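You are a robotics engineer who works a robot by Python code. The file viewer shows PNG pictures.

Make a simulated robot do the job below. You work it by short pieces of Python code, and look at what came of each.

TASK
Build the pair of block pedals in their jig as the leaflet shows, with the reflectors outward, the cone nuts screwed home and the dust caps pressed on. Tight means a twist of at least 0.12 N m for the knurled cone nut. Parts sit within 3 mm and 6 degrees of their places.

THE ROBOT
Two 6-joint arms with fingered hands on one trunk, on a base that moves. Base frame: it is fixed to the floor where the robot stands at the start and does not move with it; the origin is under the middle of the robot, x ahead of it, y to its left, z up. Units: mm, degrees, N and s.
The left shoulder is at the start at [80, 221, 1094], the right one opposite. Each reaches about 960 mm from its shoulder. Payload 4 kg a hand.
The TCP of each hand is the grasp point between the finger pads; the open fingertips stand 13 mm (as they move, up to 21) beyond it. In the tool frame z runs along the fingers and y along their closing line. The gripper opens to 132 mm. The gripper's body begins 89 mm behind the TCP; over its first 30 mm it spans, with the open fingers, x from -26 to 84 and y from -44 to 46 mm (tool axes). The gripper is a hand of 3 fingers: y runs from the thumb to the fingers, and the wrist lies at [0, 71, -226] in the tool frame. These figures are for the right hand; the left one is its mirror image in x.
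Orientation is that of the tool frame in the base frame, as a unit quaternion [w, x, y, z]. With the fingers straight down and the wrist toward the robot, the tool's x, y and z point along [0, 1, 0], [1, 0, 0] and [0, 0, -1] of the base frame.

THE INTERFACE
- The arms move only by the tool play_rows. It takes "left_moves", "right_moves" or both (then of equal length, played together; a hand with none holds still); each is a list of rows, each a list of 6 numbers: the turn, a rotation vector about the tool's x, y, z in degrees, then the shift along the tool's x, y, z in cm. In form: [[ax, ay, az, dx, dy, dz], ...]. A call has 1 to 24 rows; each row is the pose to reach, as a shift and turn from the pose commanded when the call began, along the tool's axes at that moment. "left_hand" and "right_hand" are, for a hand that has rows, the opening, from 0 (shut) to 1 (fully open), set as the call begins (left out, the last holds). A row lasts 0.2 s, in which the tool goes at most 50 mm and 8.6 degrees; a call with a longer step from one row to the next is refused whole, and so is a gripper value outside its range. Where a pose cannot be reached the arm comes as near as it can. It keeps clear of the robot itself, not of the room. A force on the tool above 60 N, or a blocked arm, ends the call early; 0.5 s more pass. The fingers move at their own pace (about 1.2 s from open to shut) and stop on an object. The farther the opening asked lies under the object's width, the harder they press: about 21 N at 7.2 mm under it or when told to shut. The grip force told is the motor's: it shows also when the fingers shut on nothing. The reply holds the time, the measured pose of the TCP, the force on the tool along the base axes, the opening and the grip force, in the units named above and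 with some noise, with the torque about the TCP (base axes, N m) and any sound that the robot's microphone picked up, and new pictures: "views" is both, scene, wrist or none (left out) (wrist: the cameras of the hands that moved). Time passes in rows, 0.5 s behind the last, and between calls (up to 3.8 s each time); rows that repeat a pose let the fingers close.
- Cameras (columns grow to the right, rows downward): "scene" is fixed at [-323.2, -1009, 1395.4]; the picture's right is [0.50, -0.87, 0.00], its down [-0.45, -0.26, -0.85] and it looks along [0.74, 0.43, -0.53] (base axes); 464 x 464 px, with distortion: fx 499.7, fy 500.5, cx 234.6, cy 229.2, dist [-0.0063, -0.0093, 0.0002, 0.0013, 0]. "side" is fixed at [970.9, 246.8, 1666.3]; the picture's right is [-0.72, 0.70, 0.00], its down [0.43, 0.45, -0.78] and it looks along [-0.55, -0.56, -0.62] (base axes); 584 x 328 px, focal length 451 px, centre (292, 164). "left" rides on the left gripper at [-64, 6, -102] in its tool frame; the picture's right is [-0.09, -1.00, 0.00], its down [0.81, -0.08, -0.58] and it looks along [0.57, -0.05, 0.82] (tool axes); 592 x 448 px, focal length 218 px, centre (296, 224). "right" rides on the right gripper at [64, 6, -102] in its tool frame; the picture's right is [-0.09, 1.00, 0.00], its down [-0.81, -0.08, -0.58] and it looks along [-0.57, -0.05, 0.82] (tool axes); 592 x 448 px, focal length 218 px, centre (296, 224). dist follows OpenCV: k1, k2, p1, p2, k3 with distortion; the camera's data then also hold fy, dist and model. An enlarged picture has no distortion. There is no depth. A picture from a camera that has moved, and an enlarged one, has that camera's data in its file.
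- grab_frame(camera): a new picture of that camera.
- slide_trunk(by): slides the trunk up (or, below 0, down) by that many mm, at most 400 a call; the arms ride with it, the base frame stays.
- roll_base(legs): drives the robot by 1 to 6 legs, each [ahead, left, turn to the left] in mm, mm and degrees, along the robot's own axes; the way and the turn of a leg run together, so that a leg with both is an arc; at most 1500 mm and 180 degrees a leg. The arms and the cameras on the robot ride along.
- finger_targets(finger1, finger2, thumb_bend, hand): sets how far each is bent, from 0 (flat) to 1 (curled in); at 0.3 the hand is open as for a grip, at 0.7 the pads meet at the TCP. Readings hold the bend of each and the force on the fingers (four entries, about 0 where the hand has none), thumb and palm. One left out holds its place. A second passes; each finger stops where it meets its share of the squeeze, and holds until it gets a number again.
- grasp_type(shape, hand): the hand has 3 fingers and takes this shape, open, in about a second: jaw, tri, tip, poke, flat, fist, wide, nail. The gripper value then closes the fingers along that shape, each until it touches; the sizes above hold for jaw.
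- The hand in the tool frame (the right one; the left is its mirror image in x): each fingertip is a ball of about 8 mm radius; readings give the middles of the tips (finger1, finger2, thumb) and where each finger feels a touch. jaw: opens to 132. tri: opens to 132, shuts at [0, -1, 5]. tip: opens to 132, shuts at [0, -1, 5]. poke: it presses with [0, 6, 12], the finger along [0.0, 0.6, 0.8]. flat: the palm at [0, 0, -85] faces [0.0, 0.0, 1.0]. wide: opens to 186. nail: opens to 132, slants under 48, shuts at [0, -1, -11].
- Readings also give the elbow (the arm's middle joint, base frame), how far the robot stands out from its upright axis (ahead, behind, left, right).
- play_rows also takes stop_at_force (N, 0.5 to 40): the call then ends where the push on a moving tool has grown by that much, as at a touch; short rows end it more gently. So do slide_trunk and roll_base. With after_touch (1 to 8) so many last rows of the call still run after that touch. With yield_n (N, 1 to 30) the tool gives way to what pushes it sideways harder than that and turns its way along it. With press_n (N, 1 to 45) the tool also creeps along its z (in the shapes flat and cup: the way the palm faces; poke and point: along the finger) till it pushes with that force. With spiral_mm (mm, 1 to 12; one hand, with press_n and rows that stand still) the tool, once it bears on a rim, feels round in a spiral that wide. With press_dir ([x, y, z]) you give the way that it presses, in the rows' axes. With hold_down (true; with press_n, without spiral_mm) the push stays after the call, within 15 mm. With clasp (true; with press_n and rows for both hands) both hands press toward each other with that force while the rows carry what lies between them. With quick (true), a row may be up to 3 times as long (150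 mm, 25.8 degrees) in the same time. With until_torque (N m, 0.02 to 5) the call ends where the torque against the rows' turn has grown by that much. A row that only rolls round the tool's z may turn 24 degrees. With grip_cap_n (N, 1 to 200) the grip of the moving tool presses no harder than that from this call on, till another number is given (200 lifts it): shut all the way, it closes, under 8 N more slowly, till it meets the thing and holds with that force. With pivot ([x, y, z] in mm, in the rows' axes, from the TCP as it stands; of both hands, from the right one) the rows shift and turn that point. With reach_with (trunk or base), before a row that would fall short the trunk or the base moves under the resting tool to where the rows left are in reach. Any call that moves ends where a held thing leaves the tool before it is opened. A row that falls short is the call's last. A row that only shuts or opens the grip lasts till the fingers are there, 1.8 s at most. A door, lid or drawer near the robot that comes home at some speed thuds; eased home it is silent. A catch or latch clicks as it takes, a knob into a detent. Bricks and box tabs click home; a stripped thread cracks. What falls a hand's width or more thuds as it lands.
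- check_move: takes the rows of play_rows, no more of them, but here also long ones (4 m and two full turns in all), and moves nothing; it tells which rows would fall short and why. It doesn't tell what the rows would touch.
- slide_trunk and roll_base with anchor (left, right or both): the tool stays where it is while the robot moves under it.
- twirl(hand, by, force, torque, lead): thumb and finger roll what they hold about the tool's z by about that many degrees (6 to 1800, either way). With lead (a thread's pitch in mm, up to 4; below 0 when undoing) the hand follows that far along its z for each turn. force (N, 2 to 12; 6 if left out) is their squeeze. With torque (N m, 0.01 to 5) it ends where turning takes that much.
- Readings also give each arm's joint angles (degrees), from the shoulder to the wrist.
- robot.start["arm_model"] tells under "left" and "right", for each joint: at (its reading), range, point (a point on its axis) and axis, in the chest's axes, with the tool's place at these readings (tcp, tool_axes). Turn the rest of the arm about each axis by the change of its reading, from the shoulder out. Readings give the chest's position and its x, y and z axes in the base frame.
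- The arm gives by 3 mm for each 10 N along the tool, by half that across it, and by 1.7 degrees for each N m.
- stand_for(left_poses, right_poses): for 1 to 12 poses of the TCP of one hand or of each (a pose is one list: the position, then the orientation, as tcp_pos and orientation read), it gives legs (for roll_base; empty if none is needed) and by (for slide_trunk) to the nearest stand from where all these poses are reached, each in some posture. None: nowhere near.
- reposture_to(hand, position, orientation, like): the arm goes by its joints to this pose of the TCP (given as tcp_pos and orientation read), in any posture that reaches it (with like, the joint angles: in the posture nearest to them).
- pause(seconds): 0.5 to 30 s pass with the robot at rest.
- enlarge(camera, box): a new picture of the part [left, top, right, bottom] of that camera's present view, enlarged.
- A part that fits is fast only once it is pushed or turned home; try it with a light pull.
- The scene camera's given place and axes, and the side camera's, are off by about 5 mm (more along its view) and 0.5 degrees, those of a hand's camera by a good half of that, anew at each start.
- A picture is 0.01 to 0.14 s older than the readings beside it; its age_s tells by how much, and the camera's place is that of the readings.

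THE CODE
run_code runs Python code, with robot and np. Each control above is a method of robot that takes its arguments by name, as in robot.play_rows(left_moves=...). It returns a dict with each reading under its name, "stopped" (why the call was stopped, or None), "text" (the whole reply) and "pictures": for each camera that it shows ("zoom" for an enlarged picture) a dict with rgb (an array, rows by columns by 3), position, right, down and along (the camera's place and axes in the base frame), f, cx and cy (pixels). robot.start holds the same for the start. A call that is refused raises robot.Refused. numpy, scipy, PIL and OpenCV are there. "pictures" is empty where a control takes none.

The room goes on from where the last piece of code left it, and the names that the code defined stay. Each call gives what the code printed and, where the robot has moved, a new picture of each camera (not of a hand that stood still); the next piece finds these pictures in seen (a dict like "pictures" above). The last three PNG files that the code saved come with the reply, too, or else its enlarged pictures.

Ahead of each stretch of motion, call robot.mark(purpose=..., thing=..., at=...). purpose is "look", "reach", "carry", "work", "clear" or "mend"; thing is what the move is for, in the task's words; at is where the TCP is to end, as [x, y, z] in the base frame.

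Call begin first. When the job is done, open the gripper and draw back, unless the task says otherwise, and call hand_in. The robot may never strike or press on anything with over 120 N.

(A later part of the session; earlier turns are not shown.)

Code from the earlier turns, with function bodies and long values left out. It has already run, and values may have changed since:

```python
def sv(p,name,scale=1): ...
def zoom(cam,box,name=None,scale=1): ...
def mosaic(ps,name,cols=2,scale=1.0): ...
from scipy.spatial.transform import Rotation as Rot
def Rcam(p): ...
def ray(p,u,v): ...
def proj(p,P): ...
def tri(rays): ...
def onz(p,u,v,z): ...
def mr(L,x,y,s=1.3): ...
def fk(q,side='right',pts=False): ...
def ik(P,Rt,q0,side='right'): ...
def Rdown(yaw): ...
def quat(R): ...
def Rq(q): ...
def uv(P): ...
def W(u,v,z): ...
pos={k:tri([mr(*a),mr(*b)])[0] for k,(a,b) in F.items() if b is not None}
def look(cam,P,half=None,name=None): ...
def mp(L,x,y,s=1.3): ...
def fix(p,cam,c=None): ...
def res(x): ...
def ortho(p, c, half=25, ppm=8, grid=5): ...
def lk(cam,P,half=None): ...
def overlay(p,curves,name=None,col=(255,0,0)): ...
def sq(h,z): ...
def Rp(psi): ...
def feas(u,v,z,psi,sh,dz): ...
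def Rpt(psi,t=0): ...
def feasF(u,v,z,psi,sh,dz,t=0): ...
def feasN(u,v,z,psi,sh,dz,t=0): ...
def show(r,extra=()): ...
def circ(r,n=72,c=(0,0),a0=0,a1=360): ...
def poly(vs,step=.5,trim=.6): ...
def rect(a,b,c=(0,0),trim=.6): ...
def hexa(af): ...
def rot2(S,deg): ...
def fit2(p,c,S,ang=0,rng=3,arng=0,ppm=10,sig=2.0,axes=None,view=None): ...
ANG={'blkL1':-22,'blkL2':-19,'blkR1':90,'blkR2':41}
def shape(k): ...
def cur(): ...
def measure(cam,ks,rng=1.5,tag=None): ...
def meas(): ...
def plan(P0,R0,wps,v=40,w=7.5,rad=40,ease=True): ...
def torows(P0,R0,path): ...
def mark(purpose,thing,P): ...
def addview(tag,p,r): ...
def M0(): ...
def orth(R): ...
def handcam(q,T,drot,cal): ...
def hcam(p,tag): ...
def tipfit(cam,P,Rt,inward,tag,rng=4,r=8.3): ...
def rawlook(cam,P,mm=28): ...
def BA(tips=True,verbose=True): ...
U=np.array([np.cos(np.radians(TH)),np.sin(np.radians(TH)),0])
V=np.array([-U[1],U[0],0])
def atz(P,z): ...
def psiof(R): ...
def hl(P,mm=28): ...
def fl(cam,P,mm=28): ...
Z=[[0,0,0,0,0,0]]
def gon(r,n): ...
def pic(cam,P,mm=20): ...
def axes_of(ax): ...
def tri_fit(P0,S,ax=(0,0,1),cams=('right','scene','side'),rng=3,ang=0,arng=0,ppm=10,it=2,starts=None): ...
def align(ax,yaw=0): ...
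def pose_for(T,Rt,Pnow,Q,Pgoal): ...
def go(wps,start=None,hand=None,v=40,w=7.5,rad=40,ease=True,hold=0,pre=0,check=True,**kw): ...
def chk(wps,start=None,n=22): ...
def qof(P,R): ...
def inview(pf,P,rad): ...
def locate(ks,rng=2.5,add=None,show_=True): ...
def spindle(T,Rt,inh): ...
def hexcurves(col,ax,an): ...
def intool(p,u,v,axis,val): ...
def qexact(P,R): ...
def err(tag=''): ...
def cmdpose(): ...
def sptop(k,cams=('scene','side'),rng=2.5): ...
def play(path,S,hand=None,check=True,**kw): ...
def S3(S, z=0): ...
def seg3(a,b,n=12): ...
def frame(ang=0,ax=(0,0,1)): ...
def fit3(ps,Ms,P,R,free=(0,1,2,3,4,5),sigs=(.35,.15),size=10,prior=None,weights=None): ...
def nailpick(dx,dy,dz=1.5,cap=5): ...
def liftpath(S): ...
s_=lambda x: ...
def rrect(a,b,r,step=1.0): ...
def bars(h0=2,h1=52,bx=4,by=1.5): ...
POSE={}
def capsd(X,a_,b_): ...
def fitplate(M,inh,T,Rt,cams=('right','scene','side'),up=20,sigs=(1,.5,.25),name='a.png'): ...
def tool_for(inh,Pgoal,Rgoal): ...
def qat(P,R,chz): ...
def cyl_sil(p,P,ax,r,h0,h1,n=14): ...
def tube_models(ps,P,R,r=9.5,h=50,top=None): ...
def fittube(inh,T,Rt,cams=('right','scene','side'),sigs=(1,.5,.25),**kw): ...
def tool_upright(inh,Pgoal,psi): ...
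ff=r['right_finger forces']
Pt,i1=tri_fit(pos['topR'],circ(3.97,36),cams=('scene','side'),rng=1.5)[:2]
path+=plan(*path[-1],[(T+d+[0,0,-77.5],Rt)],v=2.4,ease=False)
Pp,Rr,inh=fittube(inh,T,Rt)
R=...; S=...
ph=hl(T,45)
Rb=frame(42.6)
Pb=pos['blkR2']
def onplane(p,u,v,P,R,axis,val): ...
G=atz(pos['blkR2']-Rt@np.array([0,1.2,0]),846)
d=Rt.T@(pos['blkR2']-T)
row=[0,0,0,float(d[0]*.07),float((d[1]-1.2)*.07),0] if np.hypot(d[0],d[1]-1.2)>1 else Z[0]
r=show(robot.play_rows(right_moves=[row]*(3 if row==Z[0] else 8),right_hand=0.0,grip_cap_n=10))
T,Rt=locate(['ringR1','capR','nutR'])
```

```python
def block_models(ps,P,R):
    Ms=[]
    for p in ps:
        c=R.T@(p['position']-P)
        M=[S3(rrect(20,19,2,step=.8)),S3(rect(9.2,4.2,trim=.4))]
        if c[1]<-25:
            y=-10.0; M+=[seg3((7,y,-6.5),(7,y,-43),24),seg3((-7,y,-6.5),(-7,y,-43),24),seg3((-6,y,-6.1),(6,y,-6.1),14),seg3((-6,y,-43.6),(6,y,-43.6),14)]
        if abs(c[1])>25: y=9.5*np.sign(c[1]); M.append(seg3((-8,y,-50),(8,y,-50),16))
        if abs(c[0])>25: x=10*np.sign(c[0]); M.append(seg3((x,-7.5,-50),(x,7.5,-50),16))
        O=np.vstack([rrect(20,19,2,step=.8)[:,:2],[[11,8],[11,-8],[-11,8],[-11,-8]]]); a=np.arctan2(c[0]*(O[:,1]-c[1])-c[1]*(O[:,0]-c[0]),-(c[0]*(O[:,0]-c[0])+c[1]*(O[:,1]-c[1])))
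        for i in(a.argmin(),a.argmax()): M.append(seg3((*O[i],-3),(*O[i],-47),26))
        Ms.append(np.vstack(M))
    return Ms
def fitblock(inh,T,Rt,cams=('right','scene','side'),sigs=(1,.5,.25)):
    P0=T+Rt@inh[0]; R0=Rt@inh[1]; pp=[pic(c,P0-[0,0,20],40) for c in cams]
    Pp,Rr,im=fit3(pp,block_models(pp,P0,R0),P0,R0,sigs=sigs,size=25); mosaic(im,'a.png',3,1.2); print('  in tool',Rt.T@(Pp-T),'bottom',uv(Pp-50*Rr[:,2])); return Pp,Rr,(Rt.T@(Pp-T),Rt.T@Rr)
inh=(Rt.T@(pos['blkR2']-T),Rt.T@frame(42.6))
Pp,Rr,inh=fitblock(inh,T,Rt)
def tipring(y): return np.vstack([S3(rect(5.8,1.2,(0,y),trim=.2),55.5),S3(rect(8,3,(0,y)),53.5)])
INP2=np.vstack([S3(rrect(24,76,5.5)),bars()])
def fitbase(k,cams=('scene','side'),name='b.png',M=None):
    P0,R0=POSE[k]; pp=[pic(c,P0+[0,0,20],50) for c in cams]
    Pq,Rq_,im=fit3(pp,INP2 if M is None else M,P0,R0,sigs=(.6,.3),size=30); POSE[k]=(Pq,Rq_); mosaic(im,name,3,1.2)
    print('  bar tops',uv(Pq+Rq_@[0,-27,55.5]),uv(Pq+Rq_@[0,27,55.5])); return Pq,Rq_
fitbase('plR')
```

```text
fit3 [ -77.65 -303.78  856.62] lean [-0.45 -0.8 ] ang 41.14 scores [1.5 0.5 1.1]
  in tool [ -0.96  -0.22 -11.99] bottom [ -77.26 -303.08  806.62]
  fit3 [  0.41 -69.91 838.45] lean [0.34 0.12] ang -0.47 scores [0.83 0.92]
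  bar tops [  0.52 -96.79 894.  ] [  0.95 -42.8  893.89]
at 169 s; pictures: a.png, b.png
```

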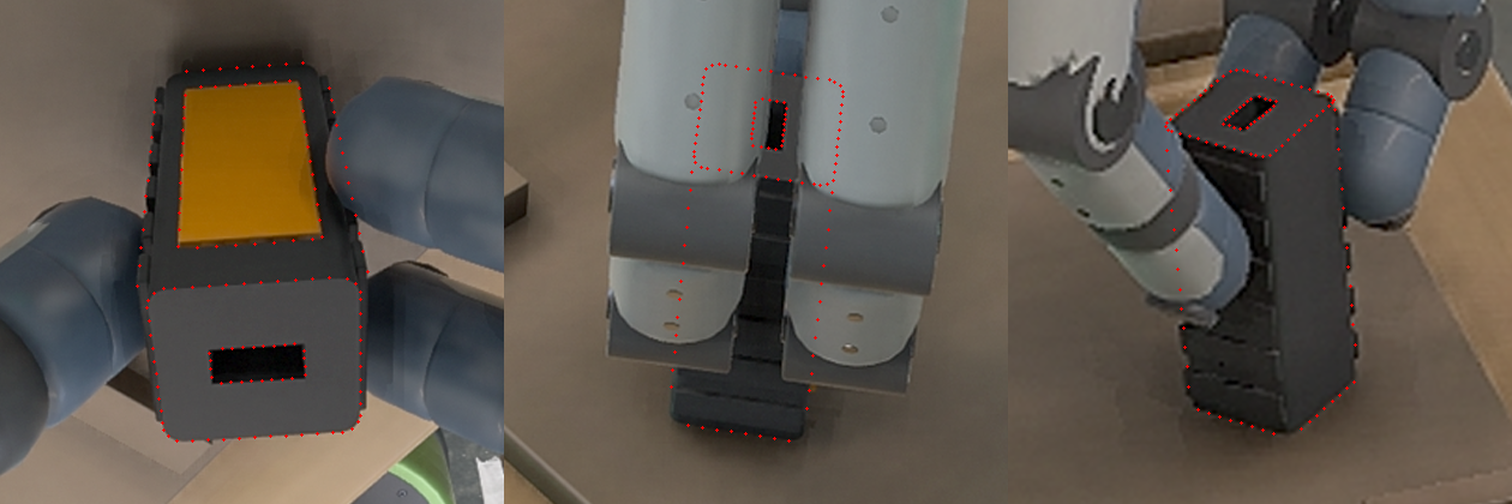

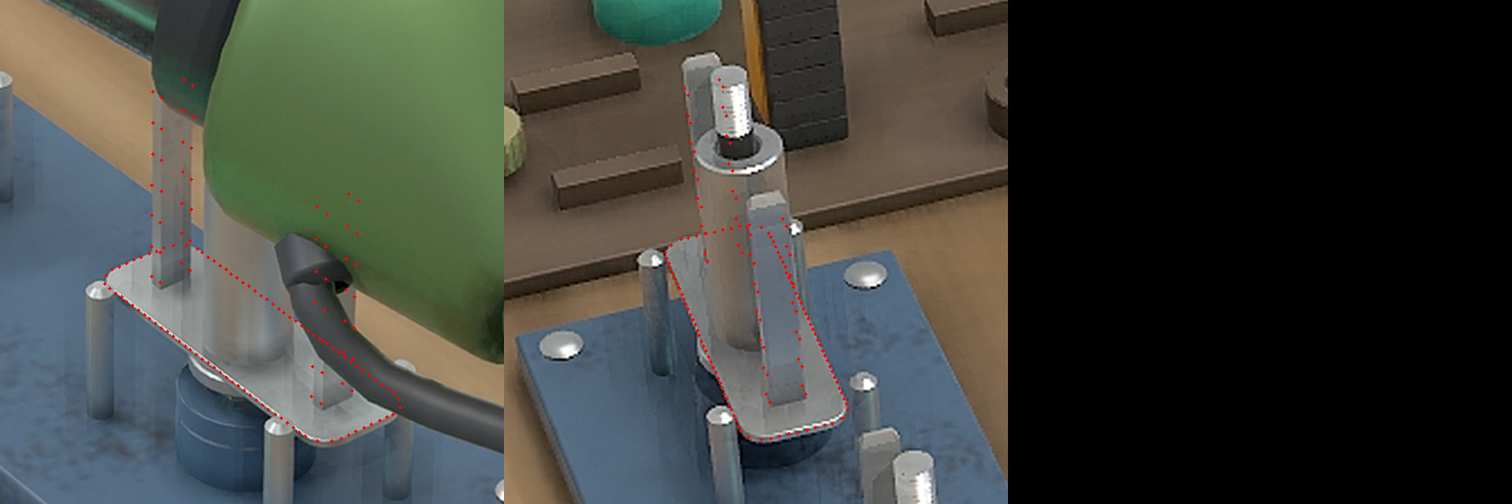

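```python
def bar_top(k,s): Pq,Rq_=POSE[k]; return Pq+Rq_@np.array([0,27*s,55.5])
def base_ang(k): Rq_=POSE[k][1]; return np.degrees(np.arctan2(Rq_[:,0]@V,Rq_[:,0]@U))
S=cmdpose(); G,R=tool_for(inh,atz(bar_top('plR',-1),950),frame(base_ang('plR')))
mark('carry','rubber block',G-[0,0,61])
go([(atz(S[0],935),Rp(30),45),(atz(G,960),R,16),(G,R)],start=S,v=28)
T,Rt=locate(['riv_RF','riv_RN','riv_LF','riv_LN','nutR','blkR1']); err('block hover')
Pp,Rr,inh=fitblock(inh,T,Rt); fitbase('plR',('right','scene','side'))
```

```text
t 173.0 stop None | uvz [ -0.71 -97.85 935.9 ] psi 0.88 tilt uv [-1.08  0.02] | F [-0.52 -0.32 -0.2 ] T [-0.01, 0.03, 0.01]
   gap 19.9 grip 10.7 tips [[12.7, 14.8, 3.3], [-12.5, 16.0, 5.3], [0.9, -17.6, 4.2]] ff [4.8, 3.3, 0.0, 0.0, 8.1, 0.1] q [68.2, -0.9, 0.0, 106.9, 27.9, -78.3, 134.6] chest z 1482.1
   > right_touch: [[8.6, 9.9, 4.5], [-11.0, 10.6, 4.6], [0.3, -12.3, 3.5]]
   > right joints allow a turn about the tool's z of: [30.0, -60.0]
located [ -0.64 -97.38 936.33] psi 0.85 tilt [-1.05  0.04] corr [0.  0.6 0.3] res {'riv_RF': 0.05, 'riv_RN': 0.05, 'riv_LF': 0.07, 'riv_LN': 0.07, 'nutR': 0.12}
cmd [ -0.37 -96.81 937.65] psi 1.02 tilt [-0.78 -0.12] | err uvz [-0.27 -0.57 -1.32] dq [ 0.03  0.16 -0.35 -0.14 -0.04  0.16]
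  fit3 [  0.83 -96.3  948.15] lean [1.84 0.1 ] ang -0.67 scores [1.54 1.39 1.24]
  in tool [ -1.07  -1.28 -11.85] bottom [ -0.77 -96.39 898.18]
  fit3 [  0.44 -70.02 838.45] lean [ 0.07 -0.04] ang -0.25 scores [0.98 0.96 0.95]
  bar tops [  0.39 -97.06 893.93] [  0.63 -43.06 893.97]
at 173 s; pictures: scene, right, side, a.png, b.png
```

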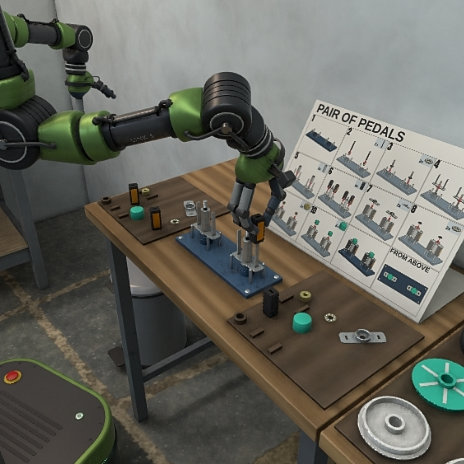

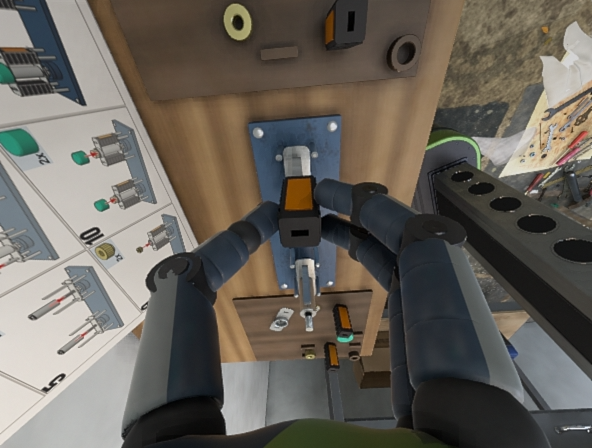

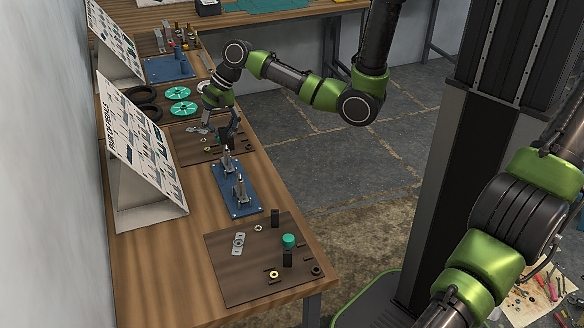

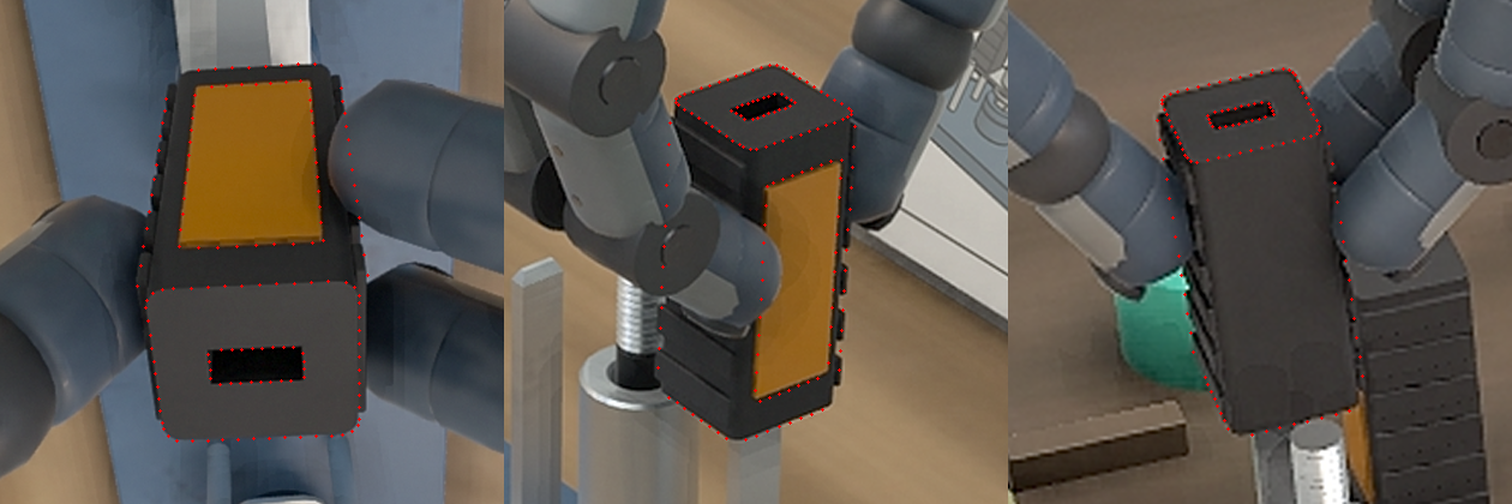

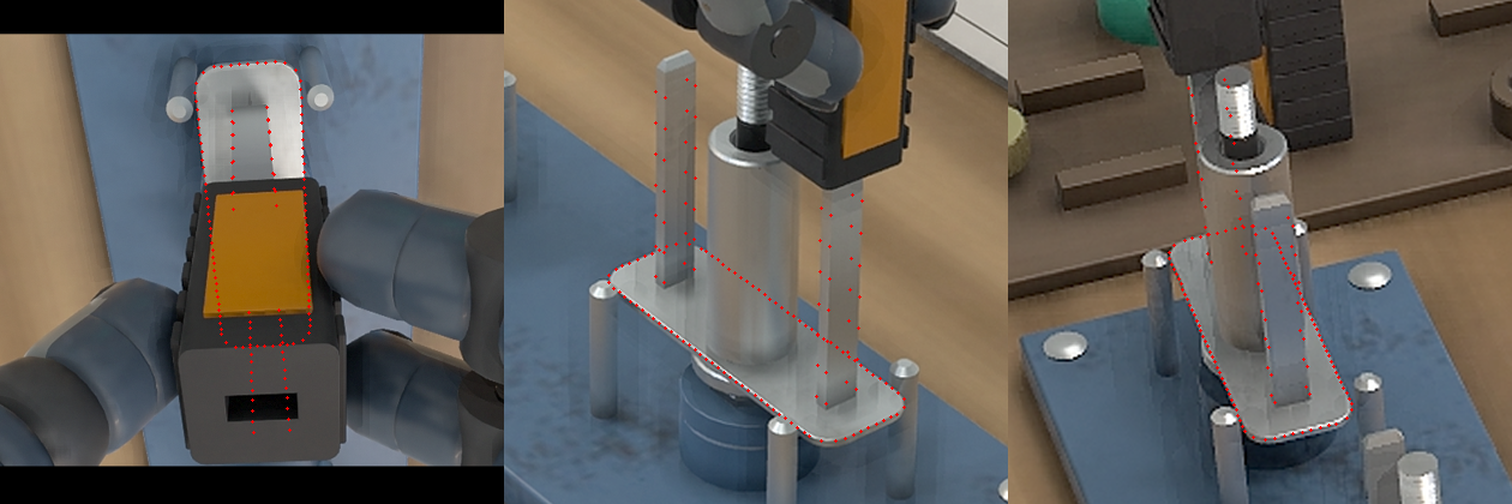

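```python
def start_on(Pp,Rr,T,Rt,goal,ang=None,h=50,depth=14,gain=.8,force=2):
    bot=Pp-h*Rr[:,2]; yaw=0
    if ang is not None:
        Q0=align(Rr[:,2])@Rr; yaw=(ang-np.degrees(np.arctan2(Q0[:,0]@V,Q0[:,0]@U))+180)%360-180
    Q=align(Rr[:,2],yaw); a=np.degrees(Rot.from_matrix(Q).magnitude())
    if a<0.7: Q=np.eye(3)
    d=atz(goal-bot,0)*gain; gap=bot[2]-goal[2]
    G,R=pose_for(T,Rt,bot,Q,bot+d+[0,0,-max(gap-2.5,0.5)])
    path=plan(T,Rt,[(G,R)],v=1.6,w=1,ease=False); path+=plan(G,R,[(G+[0,0,-depth],R)],v=3.5,ease=False)
    return play(path,(T,Rt),stop_at_force=force)
r=start_on(Pp,Rr,T,Rt,bar_top('plR',-1),base_ang('plR'))
JF=['riv_RF','riv_RN','riv_LF','riv_LN']
T,Rt=locate(JF+['nutR','blkR1'])
Pp,Rr,inh=fitblock(inh,T,Rt); fitbase('plR',('right','scene','side'))
```

```text
t 174.7 stop None | uvz [  0.6  -97.63 921.8 ] psi 1.61 tilt uv [0.73 0.07] | F [ 0.83 -0.95  0.6 ] T [0.01, 0.06, 0.0]
   gap 19.8 grip 10.5 tips [[12.0, 16.4, 4.8], [-12.5, 16.0, 5.3], [0.9, -17.6, 4.2]] ff [4.0, 3.8, 0.0, 0.1, 7.8, 0.1] q [69.1, -1.8, 0.0, 105.0, 30.3, -75.3, 131.5] chest z 1482.1
   > right_touch: [[9.4, 10.6, 5.2], [-11.1, 10.1, 5.0], [-0.2, -12.4, 3.6]]
   > right joints allow a turn about the tool's z of: [30.0, -60.0]
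located [  0.15 -98.29 921.56] psi 1.50 tilt [0.78 0.04] corr [-0.68 -0.45 -0.55] res {'riv_RF': 0.04, 'riv_RN': 0.07, 'riv_LF': 0.07, 'riv_LN': 0.07}
  fit3 [  0.85 -97.45 933.35] lean [-0.58 -0.69] ang -0.67 scores [1.59 1.42 1.22]
  in tool [ -0.83  -0.88 -11.78] bottom [  1.36 -96.84 883.36]
  fit3 [  0.52 -70.02 838.43] lean [0.06 0.1 ] ang 0.04 scores [0.63 0.96 0.94]
  bar tops [  0.59 -96.92 893.98] [  0.56 -42.92 893.89]
at 175 s; pictures: scene, right, side, a.png, b.png
```

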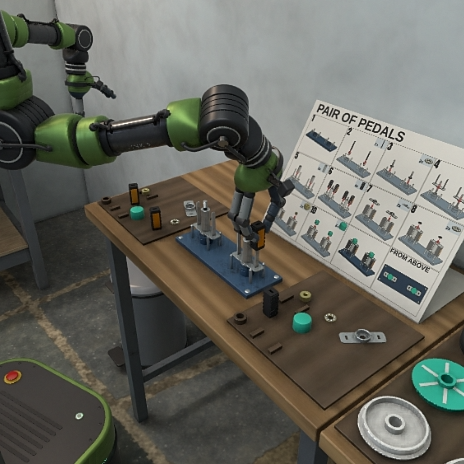

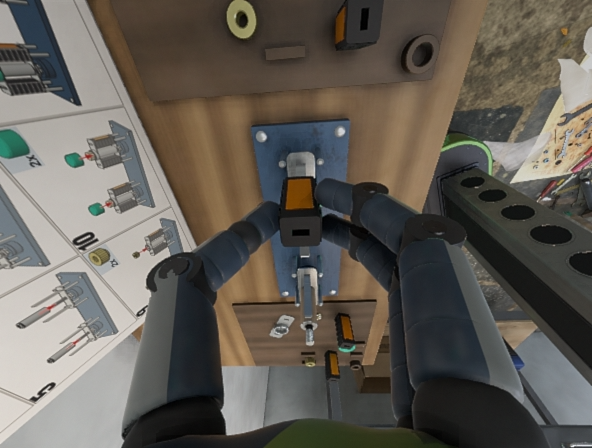

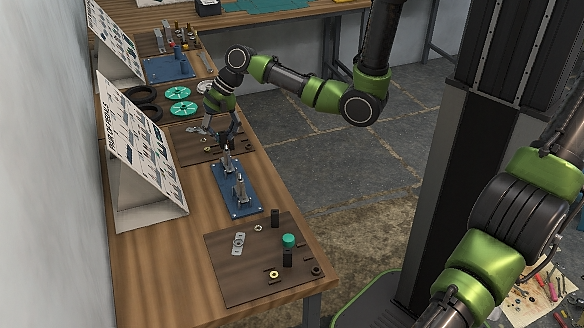

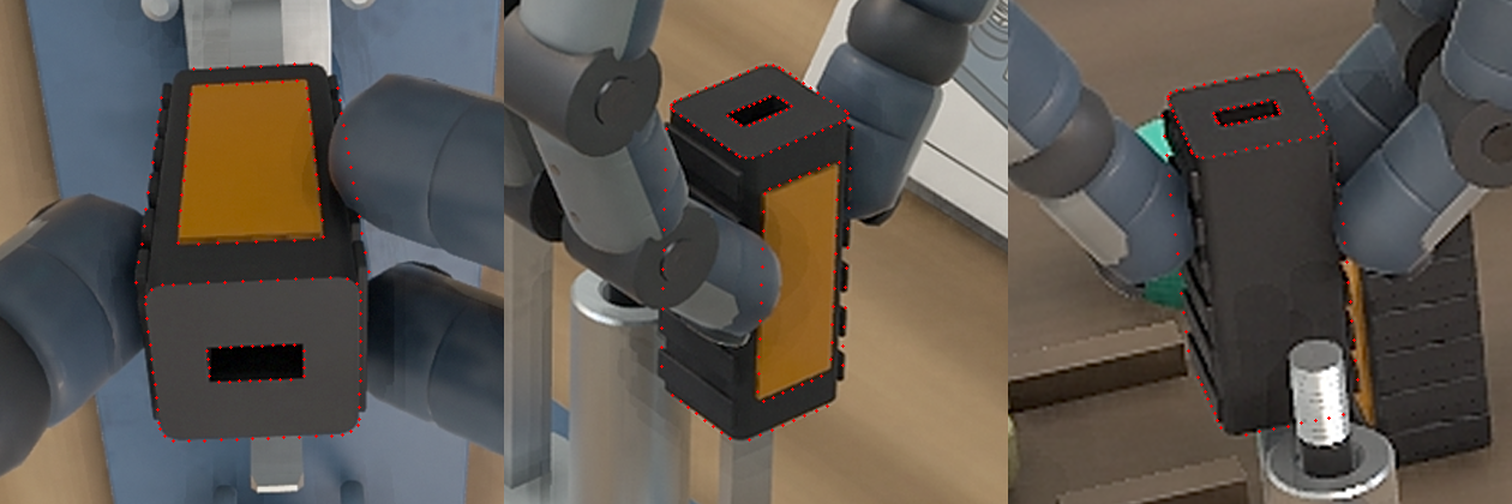

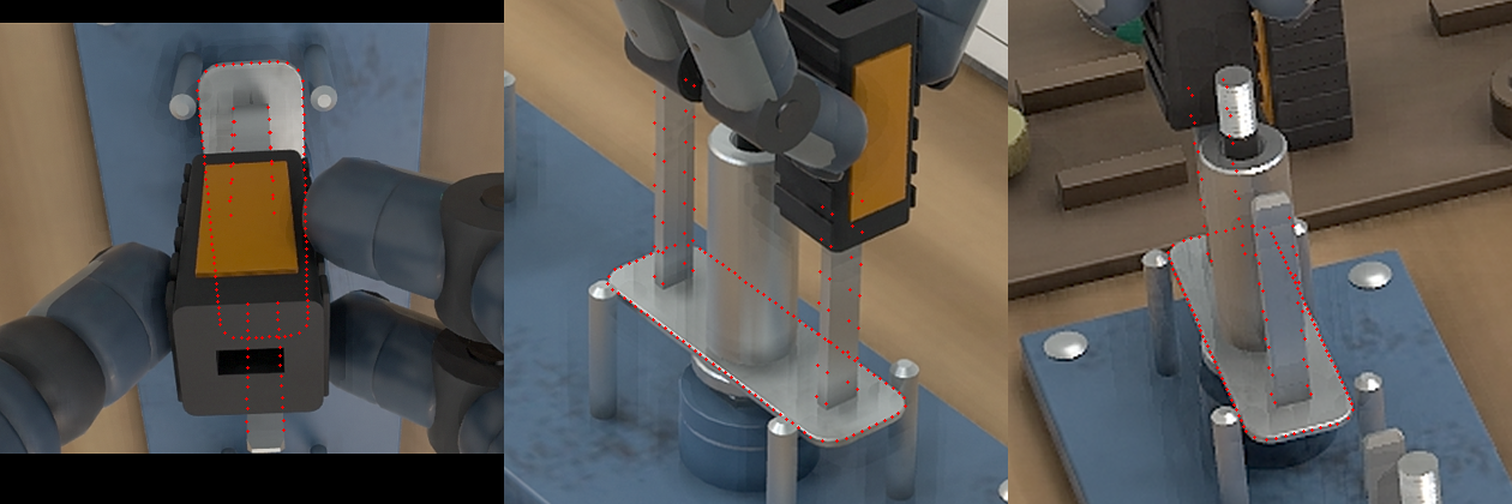

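```python
def slide_down(Pp,Rr,T,Rt,axis_xy,zbot,h=50,bias=(-.3,0),force=2):
    mid=Pp-h/2*Rr[:,2]; d=atz(axis_xy-mid,0)*.7+bias[0]*U+bias[1]*V; dz=zbot-(Pp-h*Rr[:,2])[2]
    path=plan(T,Rt,[(T+d+[0,0,dz+7],Rt)],v=5,ease=False); path+=plan(*path[-1],[(T+d+[0,0,dz],Rt)],v=2.4,ease=False)
    return play(path,(T,Rt),stop_at_force=force)
r=slide_down(Pp,Rr,T,Rt,bar_top('plR',-1),839.2)
T,Rt=locate(JF+['nutR','blkR1'])
Pp,Rr,inh=fitblock(inh,T,Rt)
for chz in (1530,1545,1560,1585):
    print(chz,'R1',qat(atz(pos['blkR1'],846),Rp(90),chz),qat(atz(pos['blkR1'],882),Rp(90),chz),'L1',qat(atz(pos['blkL1'],846),Rp(156.5),chz),qat(atz(pos['blkL1'],880),Rp(156.5),chz))
    print('     L2',qat(atz(pos['blkL2'],846),Rp(160.3),chz),qat(atz(pos['blkL2'],875),Rp(160.3),chz),qat(atz(pos['blkL2'],875),Rpt(160.3,8),chz))
```

```text
t 177.3 stop None | uvz [ -2.3  -96.13 877.9 ] psi 1.61 tilt uv [0.73 0.07] | F [-0.09 -1.34  0.8 ] T [-0.03, -0.03, 0.01]
   gap 19.6 grip 10.2 tips [[12.0, 16.4, 4.8], [-12.5, 16.0, 5.3], [0.9, -17.6, 4.2]] ff [3.9, 3.7, 0.1, 0.0, 7.9, 0.0] q [69.1, -2.5, 0.0, 98.3, 31.5, -69.0, 127.5] chest z 1482.2
   > right_touch: [[9.0, 10.7, 4.8], [-10.8, 10.5, 4.9], [0.5, -12.1, 4.4]]
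   > right joints allow a turn about the tool's z of: [30.0, -80.0]
located [ -1.72 -96.8  877.35] psi 1.56 tilt [0.75 0.  ] corr [-0.23 -0.62 -0.54] res {'riv_RF': 0.02, 'riv_RN': 0.03, 'riv_LF': 0.03, 'riv_LN': 0.07}
  fit3 [ -1.07 -95.74 888.97] lean [-0.59 -0.05] ang -0.66 scores [1.27 1.22 0.87]
  in tool [ -1.03  -0.82 -11.61] bottom [ -0.56 -95.7  838.97]
1530 R1 ([78, 25, 47, 22, -106, 34], 0.0) ([78, 23, 58, 23, -114, 37], 0.0) L1 ([3, 1, 81, 28, -111, 47], 0.0) ([3, -1, 89, 29, -115, 50], 4.4)
     L2 ([22, -7, 89, 14, -115, 23], 17.5) ([22, -11, 96, 15, -115, 25], 32.6) ([21, -12, 100, 12, -115, 25], 9.8)
1545 R1 ([78, 27, 42, 22, -103, 33], 0.0) ([78, 24, 54, 23, -111, 36], 0.0) L1 ([3, 1, 78, 28, -109, 45], 0.0) ([3, 0, 85, 29, -114, 48], 0.0)
     L2 ([23, -5, 85, 14, -115, 22], 9.0) ([22, -9, 92, 14, -115, 24], 24.9) ([21, -11, 96, 12, -115, 24], 2.3)
1560 R1 ([78, 30, 34, 21, -98, 31], 0.0) ([78, 25, 49, 22, -108, 35], 0.0) L1 ([3, 2, 74, 27, -106, 44], 0.0) ([3, 0, 82, 28, -112, 47], 0.0)
     L2 ([23, -4, 81, 14, -115, 21], 0.1) ([22, -7, 88, 14, -115, 23], 16.9) ([21, -10, 93, 12, -113, 23], 0.0)
1585 R1 ([78, 39, 12, 21, -86, 26], 2.8) ([78, 28, 40, 22, -102, 32], 0.0) L1 ([3, 4, 68, 27, -102, 42], 0.0) ([3, 2, 77, 28, -108, 45], 0.0)
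     L2 ([23, -2, 75, 13, -111, 20], 0.0) ([23, -4, 82, 14, -115, 21], 2.6) ([21, -9, 88, 12, -109, 22], 0.0)
at 177 s; pictures: scene, right, side, a.png
```

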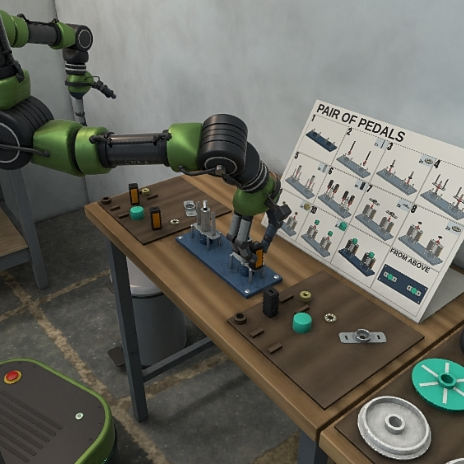

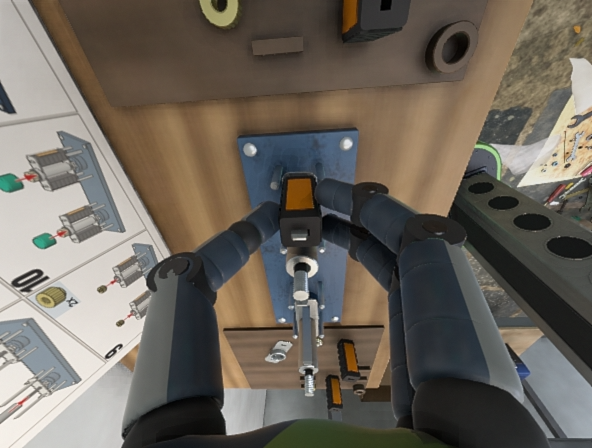

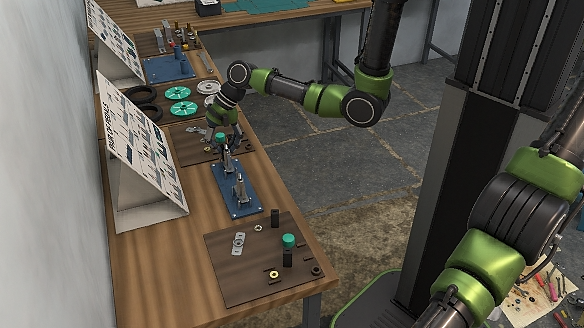

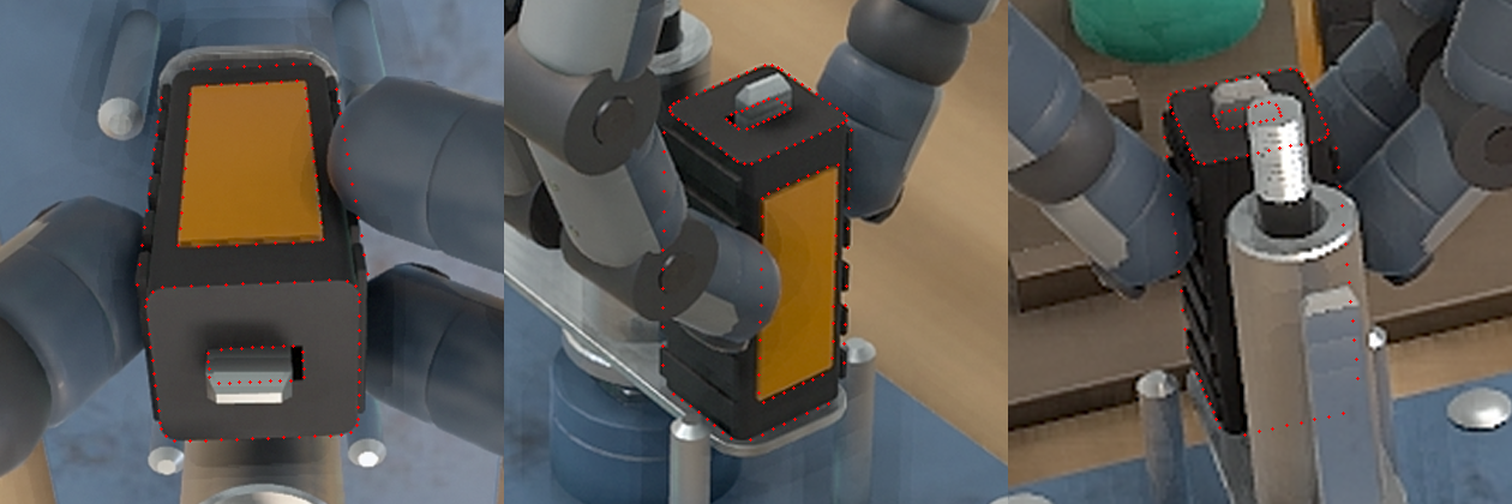

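```python
mark('clear','rubber block',atz(T,948))
show(robot.play_rows(right_moves=Z,right_hand=0.25))
show(robot.slide_trunk(by=72))
S=cmdpose(); R=Rp(90); G=pos['blkR1']-R@np.array([0,0.3,0]); mark('reach','rubber block',atz(G,846))
go([(atz(G,925),Rp(55),40),(atz(G,878),R)],start=S,v=24,w=7.5)
T,Rt=locate(['blkR1','ringR1','capR','nutR']+JF); err('block hover')
print('block in tool',Rt.T@(pos['blkR1']-T))
mosaic([hl(T,45),fl('scene',T,45),fl('side',W(0,-70,865),45)],'b.png',3)
```

```text
t 178.5 stop None | uvz [ -2.08 -96.9  876.1 ] psi 1.61 tilt uv [0.73 0.07] | F [0.02 0.22 0.9 ] T [-0.03, -0.03, 0.01]
   gap 32.8 grip 0.1 tips [[11.3, 24.0, 4.5], [-12.1, 24.6, 4.3], [-0.2, -25.3, 3.6]] ff [0.0, 0.1, 0.0, 0.1, 0.0, 0.0] q [69.2, -2.5, 0.0, 98.2, 31.6, -68.9, 127.3] chest z 1482.2
   > right_mean force: [0.02, 0.3, -0.12]
   > right joints allow a turn about the tool's z of: [30.0, -80.0]
t 180.1 stop None | uvz [ -2.11 -97.35 948.3 ] psi 1.61 tilt uv [0.73 0.07] | F [-0.37 -0.15  0.1 ] T [0.0, 0.0, 0.0]
   gap 32.9 grip 0.1 tips [[11.3, 24.0, 4.5], [-12.1, 24.6, 4.3], [-0.2, -25.3, 3.6]] ff [0.0, 0.0, 0.0, 0.1, 0.0, 0.1] q [69.2, -2.5, 0.0, 98.2, 31.6, -69.0, 127.3] chest z 1554.2
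t 183.6 stop None | uvz [ -40.04 -183.05  879.5 ] psi 89.91 tilt uv [-0.22 -0.04] | F [-0.3  0.2  0.5] T [-0.04, -0.01, 0.02]
   gap 32.9 grip 0.2 tips [[11.3, 24.0, 4.5], [-12.1, 24.6, 4.3], [-0.2, -25.3, 3.6]] ff [0.1, 0.0, 0.0, 0.1, 0.0, 0.1] q [78.3, 23.9, 0.0, 51.9, 22.6, -109.1, 35.4] chest z 1553.1
   > right joints allow a turn about the tool's z of: [130.0, -210.0]
located [ -40.61 -183.16  878.73] psi 89.86 tilt [-0.16  0.  ] corr [-0.56  0.2  -0.7 ] res {'blkR1': 0.13, 'ringR1': 0.16, 'capR': 0.08, 'nutR': 0.08, 'riv_RF': 0.08, 'riv_RN': 0.1}
cmd [ -39.36 -183.98  878.14] psi 90.02 tilt [-0.03  0.02] | err uvz [-1.25  0.82  0.6 ] dq [ 0.03 -0.34  0.64  0.02 -0.28  0.29]
block in tool [ 1.14  1.56 23.04]
at 184 s; pictures: scene, right, left, side, b.png
```

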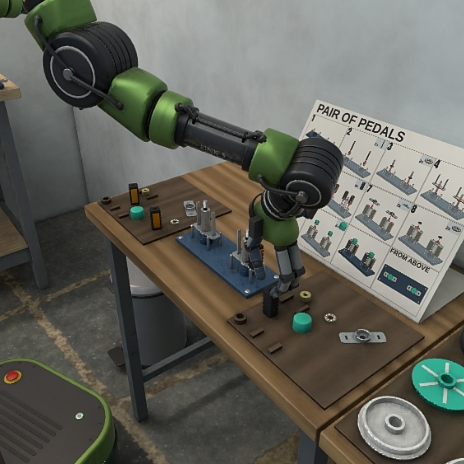

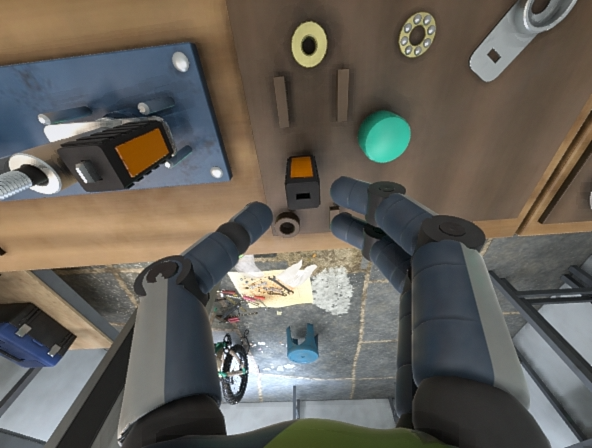

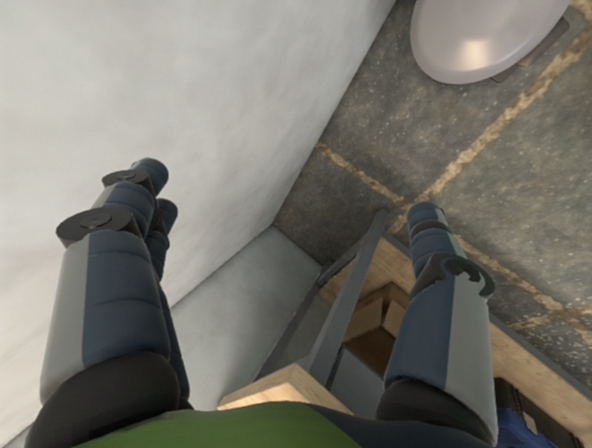

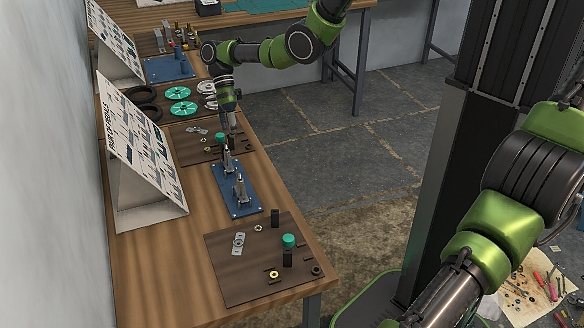

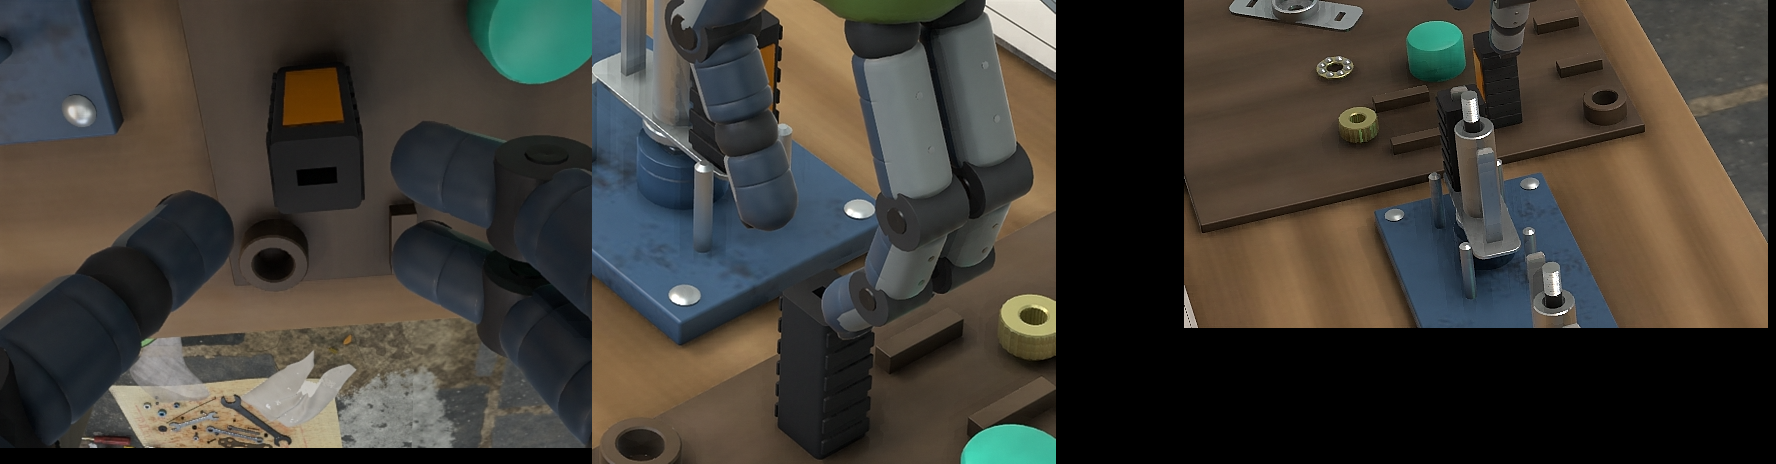

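```python
P0=W(0,-70,838.5); pp=[pic(c,P0+[0,0,20],50) for c in('right','scene','side')]
mosaic(pp,'b.png',3)
best=[]
for t in (0,5,10):
    R0=frame(0,np.array([0,0,1.])-np.tan(np.radians(t))*V)
    Pq,Rq_,im=fit3(pp,INP2,P0+[0,0,t*.13],R0,sigs=(.8,.4),size=30); best+=im
mosaic(best,'a.png',3)
```

```text
fit3 [  0.37 -68.95 838.73] lean [0.93 0.88] ang -1.13 scores [0.89 0.69 0.93]
  fit3 [  0.37 -68.94 838.72] lean [0.92 0.88] ang -1.14 scores [0.89 0.69 0.94]
  fit3 [  0.31 -69.22 838.  ] lean [ 0.42 -0.87] ang -1.16 scores [0.88 0.72 0.91]
at 184 s; pictures: b.png, a.png
```

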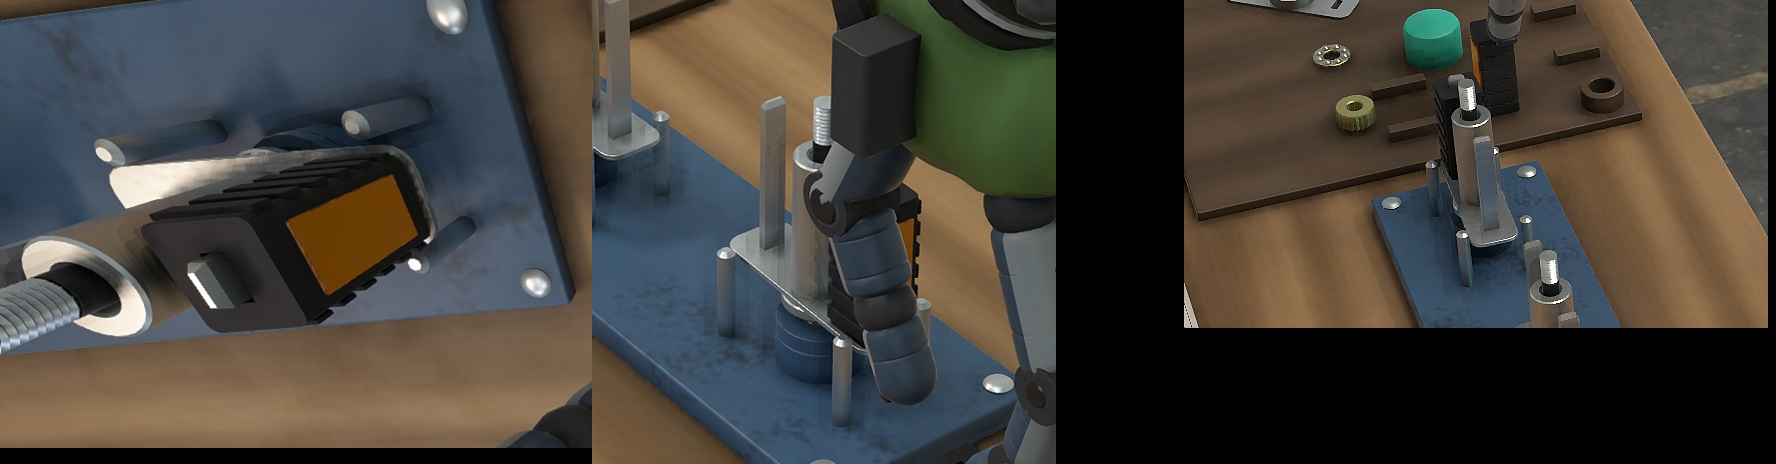

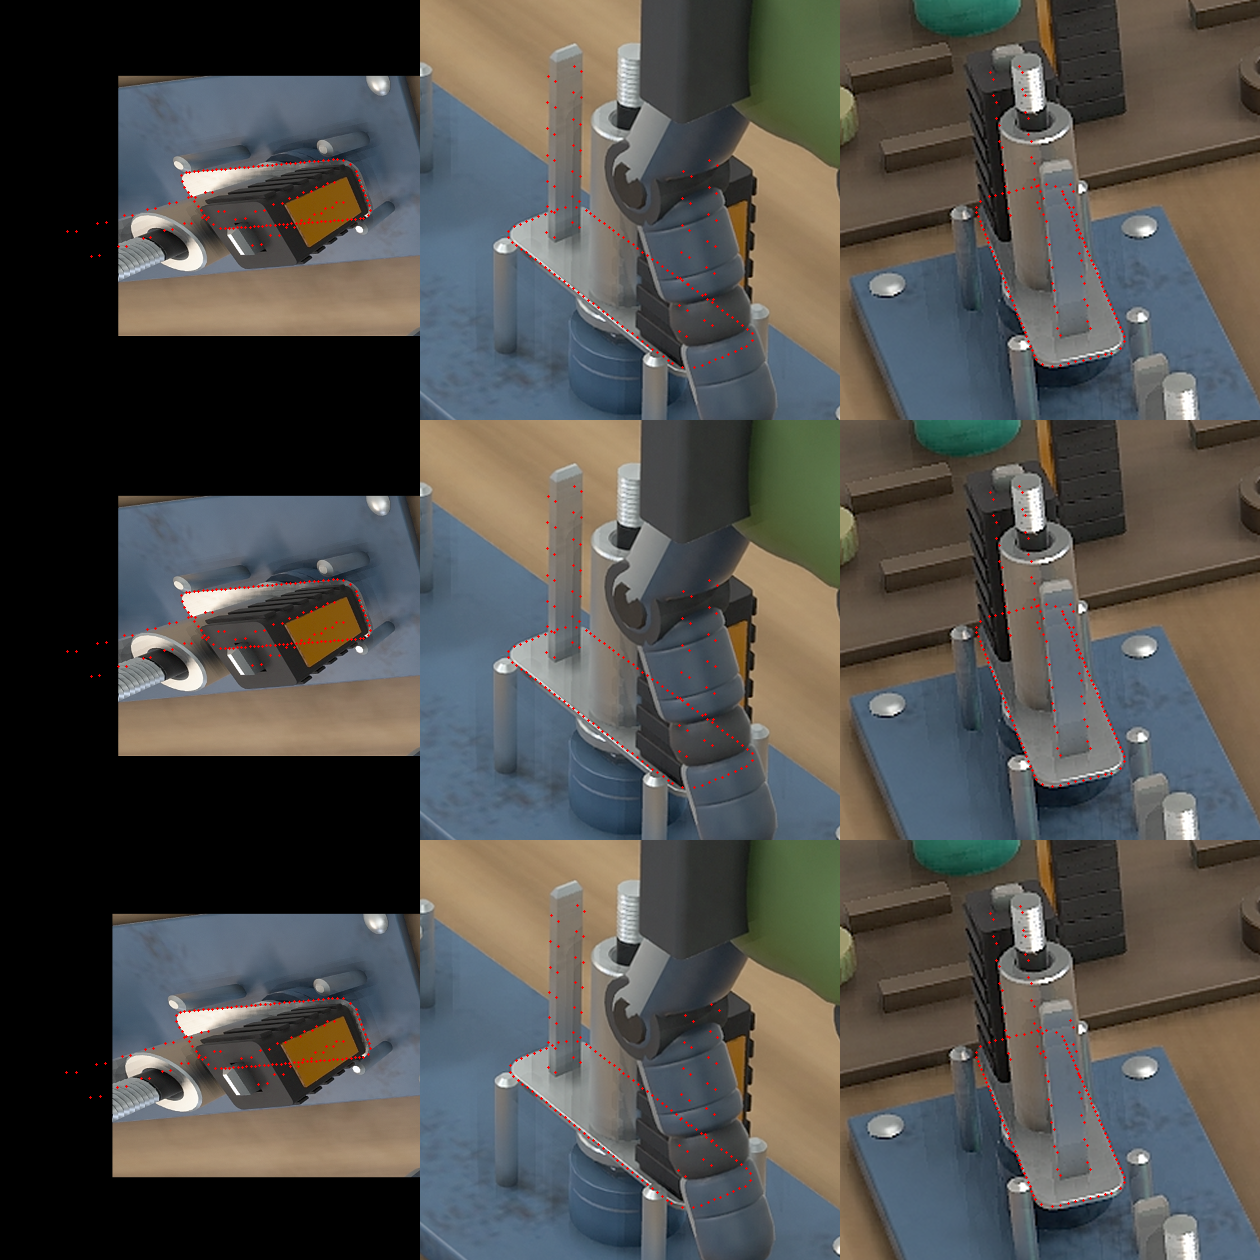

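```python
def grab_block(k,feats,T,Rt,yb=0.0,zg=846):
    G=atz(pos[k]-Rt@np.array([0,yb,0]),zg); G=T+np.r_[(G-T)[:2]*.7,(G-T)[2]]
    go([(atz(G,zg+20),Rt,3),(G,Rt)],start=(T,Rt),v=10)
    T,Rt=locate([k]+feats); d=Rt.T@(pos[k]-T); print('block in tool',d)
    row=[0,0,0,float(d[0]*.06),float((d[1]-yb)*.06),0] if np.hypot(d[0],d[1]-yb)>1.3 else Z[0]
    r=show(robot.play_rows(right_moves=[row]*(3 if row==Z[0] else 7),right_hand=0.0,grip_cap_n=10))
    T,Rt=locate(feats); ff=r['right_finger forces']; assert min(ff[0],ff[1],ff[4])>1.5, 'not three touches'
    return T,Rt,fitblock((Rt.T@(pos[k]-T),Rt.T@frame(ANG[k])),T,Rt)
T,Rt,(Pp,Rr,inh)=grab_block('blkR1',['ringR1','capR','nutR','riv_RF','riv_RN'],T,Rt)
fitbase('plL')
S=cmdpose(); G,R=tool_for(inh,atz(bar_top('plL',-1),950),frame(base_ang('plL')))
mark('carry','rubber block',G-[0,0,61])
go([(atz(S[0],880),S[1],15),(W(-40,-165,965),Rp(50),40),(atz(G,966),R,18),(G,R)],start=S,v=28)
T,Rt=locate(JF+['ringL1','blkL2','capL']); err('block hover')
Pp,Rr,inh=fitblock(inh,T,Rt); fitbase('plL',('right','scene','side'))
```

```text
t 185.1 stop None | uvz [ -39.52 -184.57  847.3 ] psi 89.91 tilt uv [-0.22 -0.04] | F [ 0.52 -0.22 -0.1 ] T [0.01, -0.01, 0.03]
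   gap 32.9 grip 0.0 tips [[11.3, 24.0, 4.5], [-12.1, 24.6, 4.3], [-0.2, -25.3, 3.6]] ff [0.0, 0.0, 0.1, 0.0, 0.0, 0.0] q [78.3, 28.1, 0.0, 39.2, 21.7, -101.2, 32.1] chest z 1553.1
   > right joints allow a turn about the tool's z of: [130.0, -210.0]
located [ -39.81 -185.1   846.49] psi 89.87 tilt [-0.16  0.07] corr [-0.29 -0.31 -0.61] res {'blkR1': 0.12, 'capR': 0.16, 'nutR': 0.07, 'riv_RF': 0.06, 'riv_RN': 0.05}
block in tool [ 0.25 -0.4  -9.21]
t 186.6 stop None | uvz [ -39.11 -184.51  847.  ] psi 89.91 tilt uv [-0.22 -0.04] | F [-0.63 -1.35  0.7 ] T [0.0, 0.04, 0.02]
   gap 19.7 grip 10.2 tips [[11.5, 17.5, 5.0], [-12.6, 17.2, 5.4], [0.6, -17.2, 3.1]] ff [4.8, 4.6, 0.1, 0.0, 9.4, 0.1] q [78.2, 28.2, 0.0, 39.0, 21.7, -101.0, 32.1] chest z 1553.1
   > right_mean force: [0.24, 0.15, 0.01]
   > right_touch: [[10.2, 10.4, 5.1], [-10.2, 11.3, 4.9], [-0.1, -11.2, 4.0]]
   > right joints allow a turn about the tool's z of: [130.0, -210.0]
located [ -39.56 -185.01  846.14] psi 89.83 tilt [-0.15  0.07] corr [-0.41 -0.23 -0.65] res {'ringR1': 0.19, 'capR': 0.08, 'nutR': 0.13, 'riv_RF': 0.04, 'riv_RN': 0.06}
  fit3 [ -39.18 -185.57  856.18] lean [-0.32 -1.49] ang 90.90 scores [1.39 1.03 0.87]
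  in tool [  0.35   0.55 -10.04] bottom [ -38.9  -184.27  806.2 ]
  fit3 [  0.41  70.25 838.15] lean [0.38 0.06] ang 0.61 scores [0.86 0.95]
  bar tops [  1.07  43.31 893.68] [  0.49  97.3  893.63]
t 190.6 stop None | uvz [  1.22  44.03 939.7 ] psi -0.19 tilt uv [-1.46  0.7 ] | F [-0.45  0.57 -0.3 ] T [-0.01, -0.01, 0.02]
   gap 19.8 grip 10.3 tips [[11.5, 17.5, 5.0], [-12.6, 17.2, 5.4], [0.6, -17.2, 3.1]] ff [4.7, 4.6, 0.0, 0.0, 9.3, 0.0] q [47.9, -13.7, 0.0, 107.9, 18.4, -59.9, 150.8] chest z 1554.1
   > right_touch: [[10.9, 11.1, 4.7], [-8.9, 11.2, 4.6], [0.2, -12.2, 3.3]]
   > right joints allow a turn about the tool's z of: [10.0, -90.0]
located [  1.    43.88 939.61] psi -0.36 tilt [-1.55  0.69] corr [-0.64  0.14 -0.1 ] res {'ringL1': 0.13, 'blkL2': 0.09, 'capL': 0.05}
cmd [  1.47  43.37 939.91] psi -0.46 tilt [-1.41  0.48] | err uvz [-0.47  0.51 -0.3 ] dq [ 0.07  0.04 -0.06  0.2  -0.23 -0.11]
  fit3 [  0.6   43.81 949.04] lean [-0.18 -0.45] ang 0.26 scores [1.6  1.44 1.39]
  in tool [-0.04  0.66 -9.42] bottom [  0.76  44.2  899.04]
  fit3 [  0.26  69.37 838.43] lean [-0.07  0.18] ang 0.42 scores [0.85 0.84 0.92]
  bar tops [  0.4   42.55 894.02] [ -0.    96.54 893.85]
at 191 s; pictures: scene, right, side, a.png, b.png
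```

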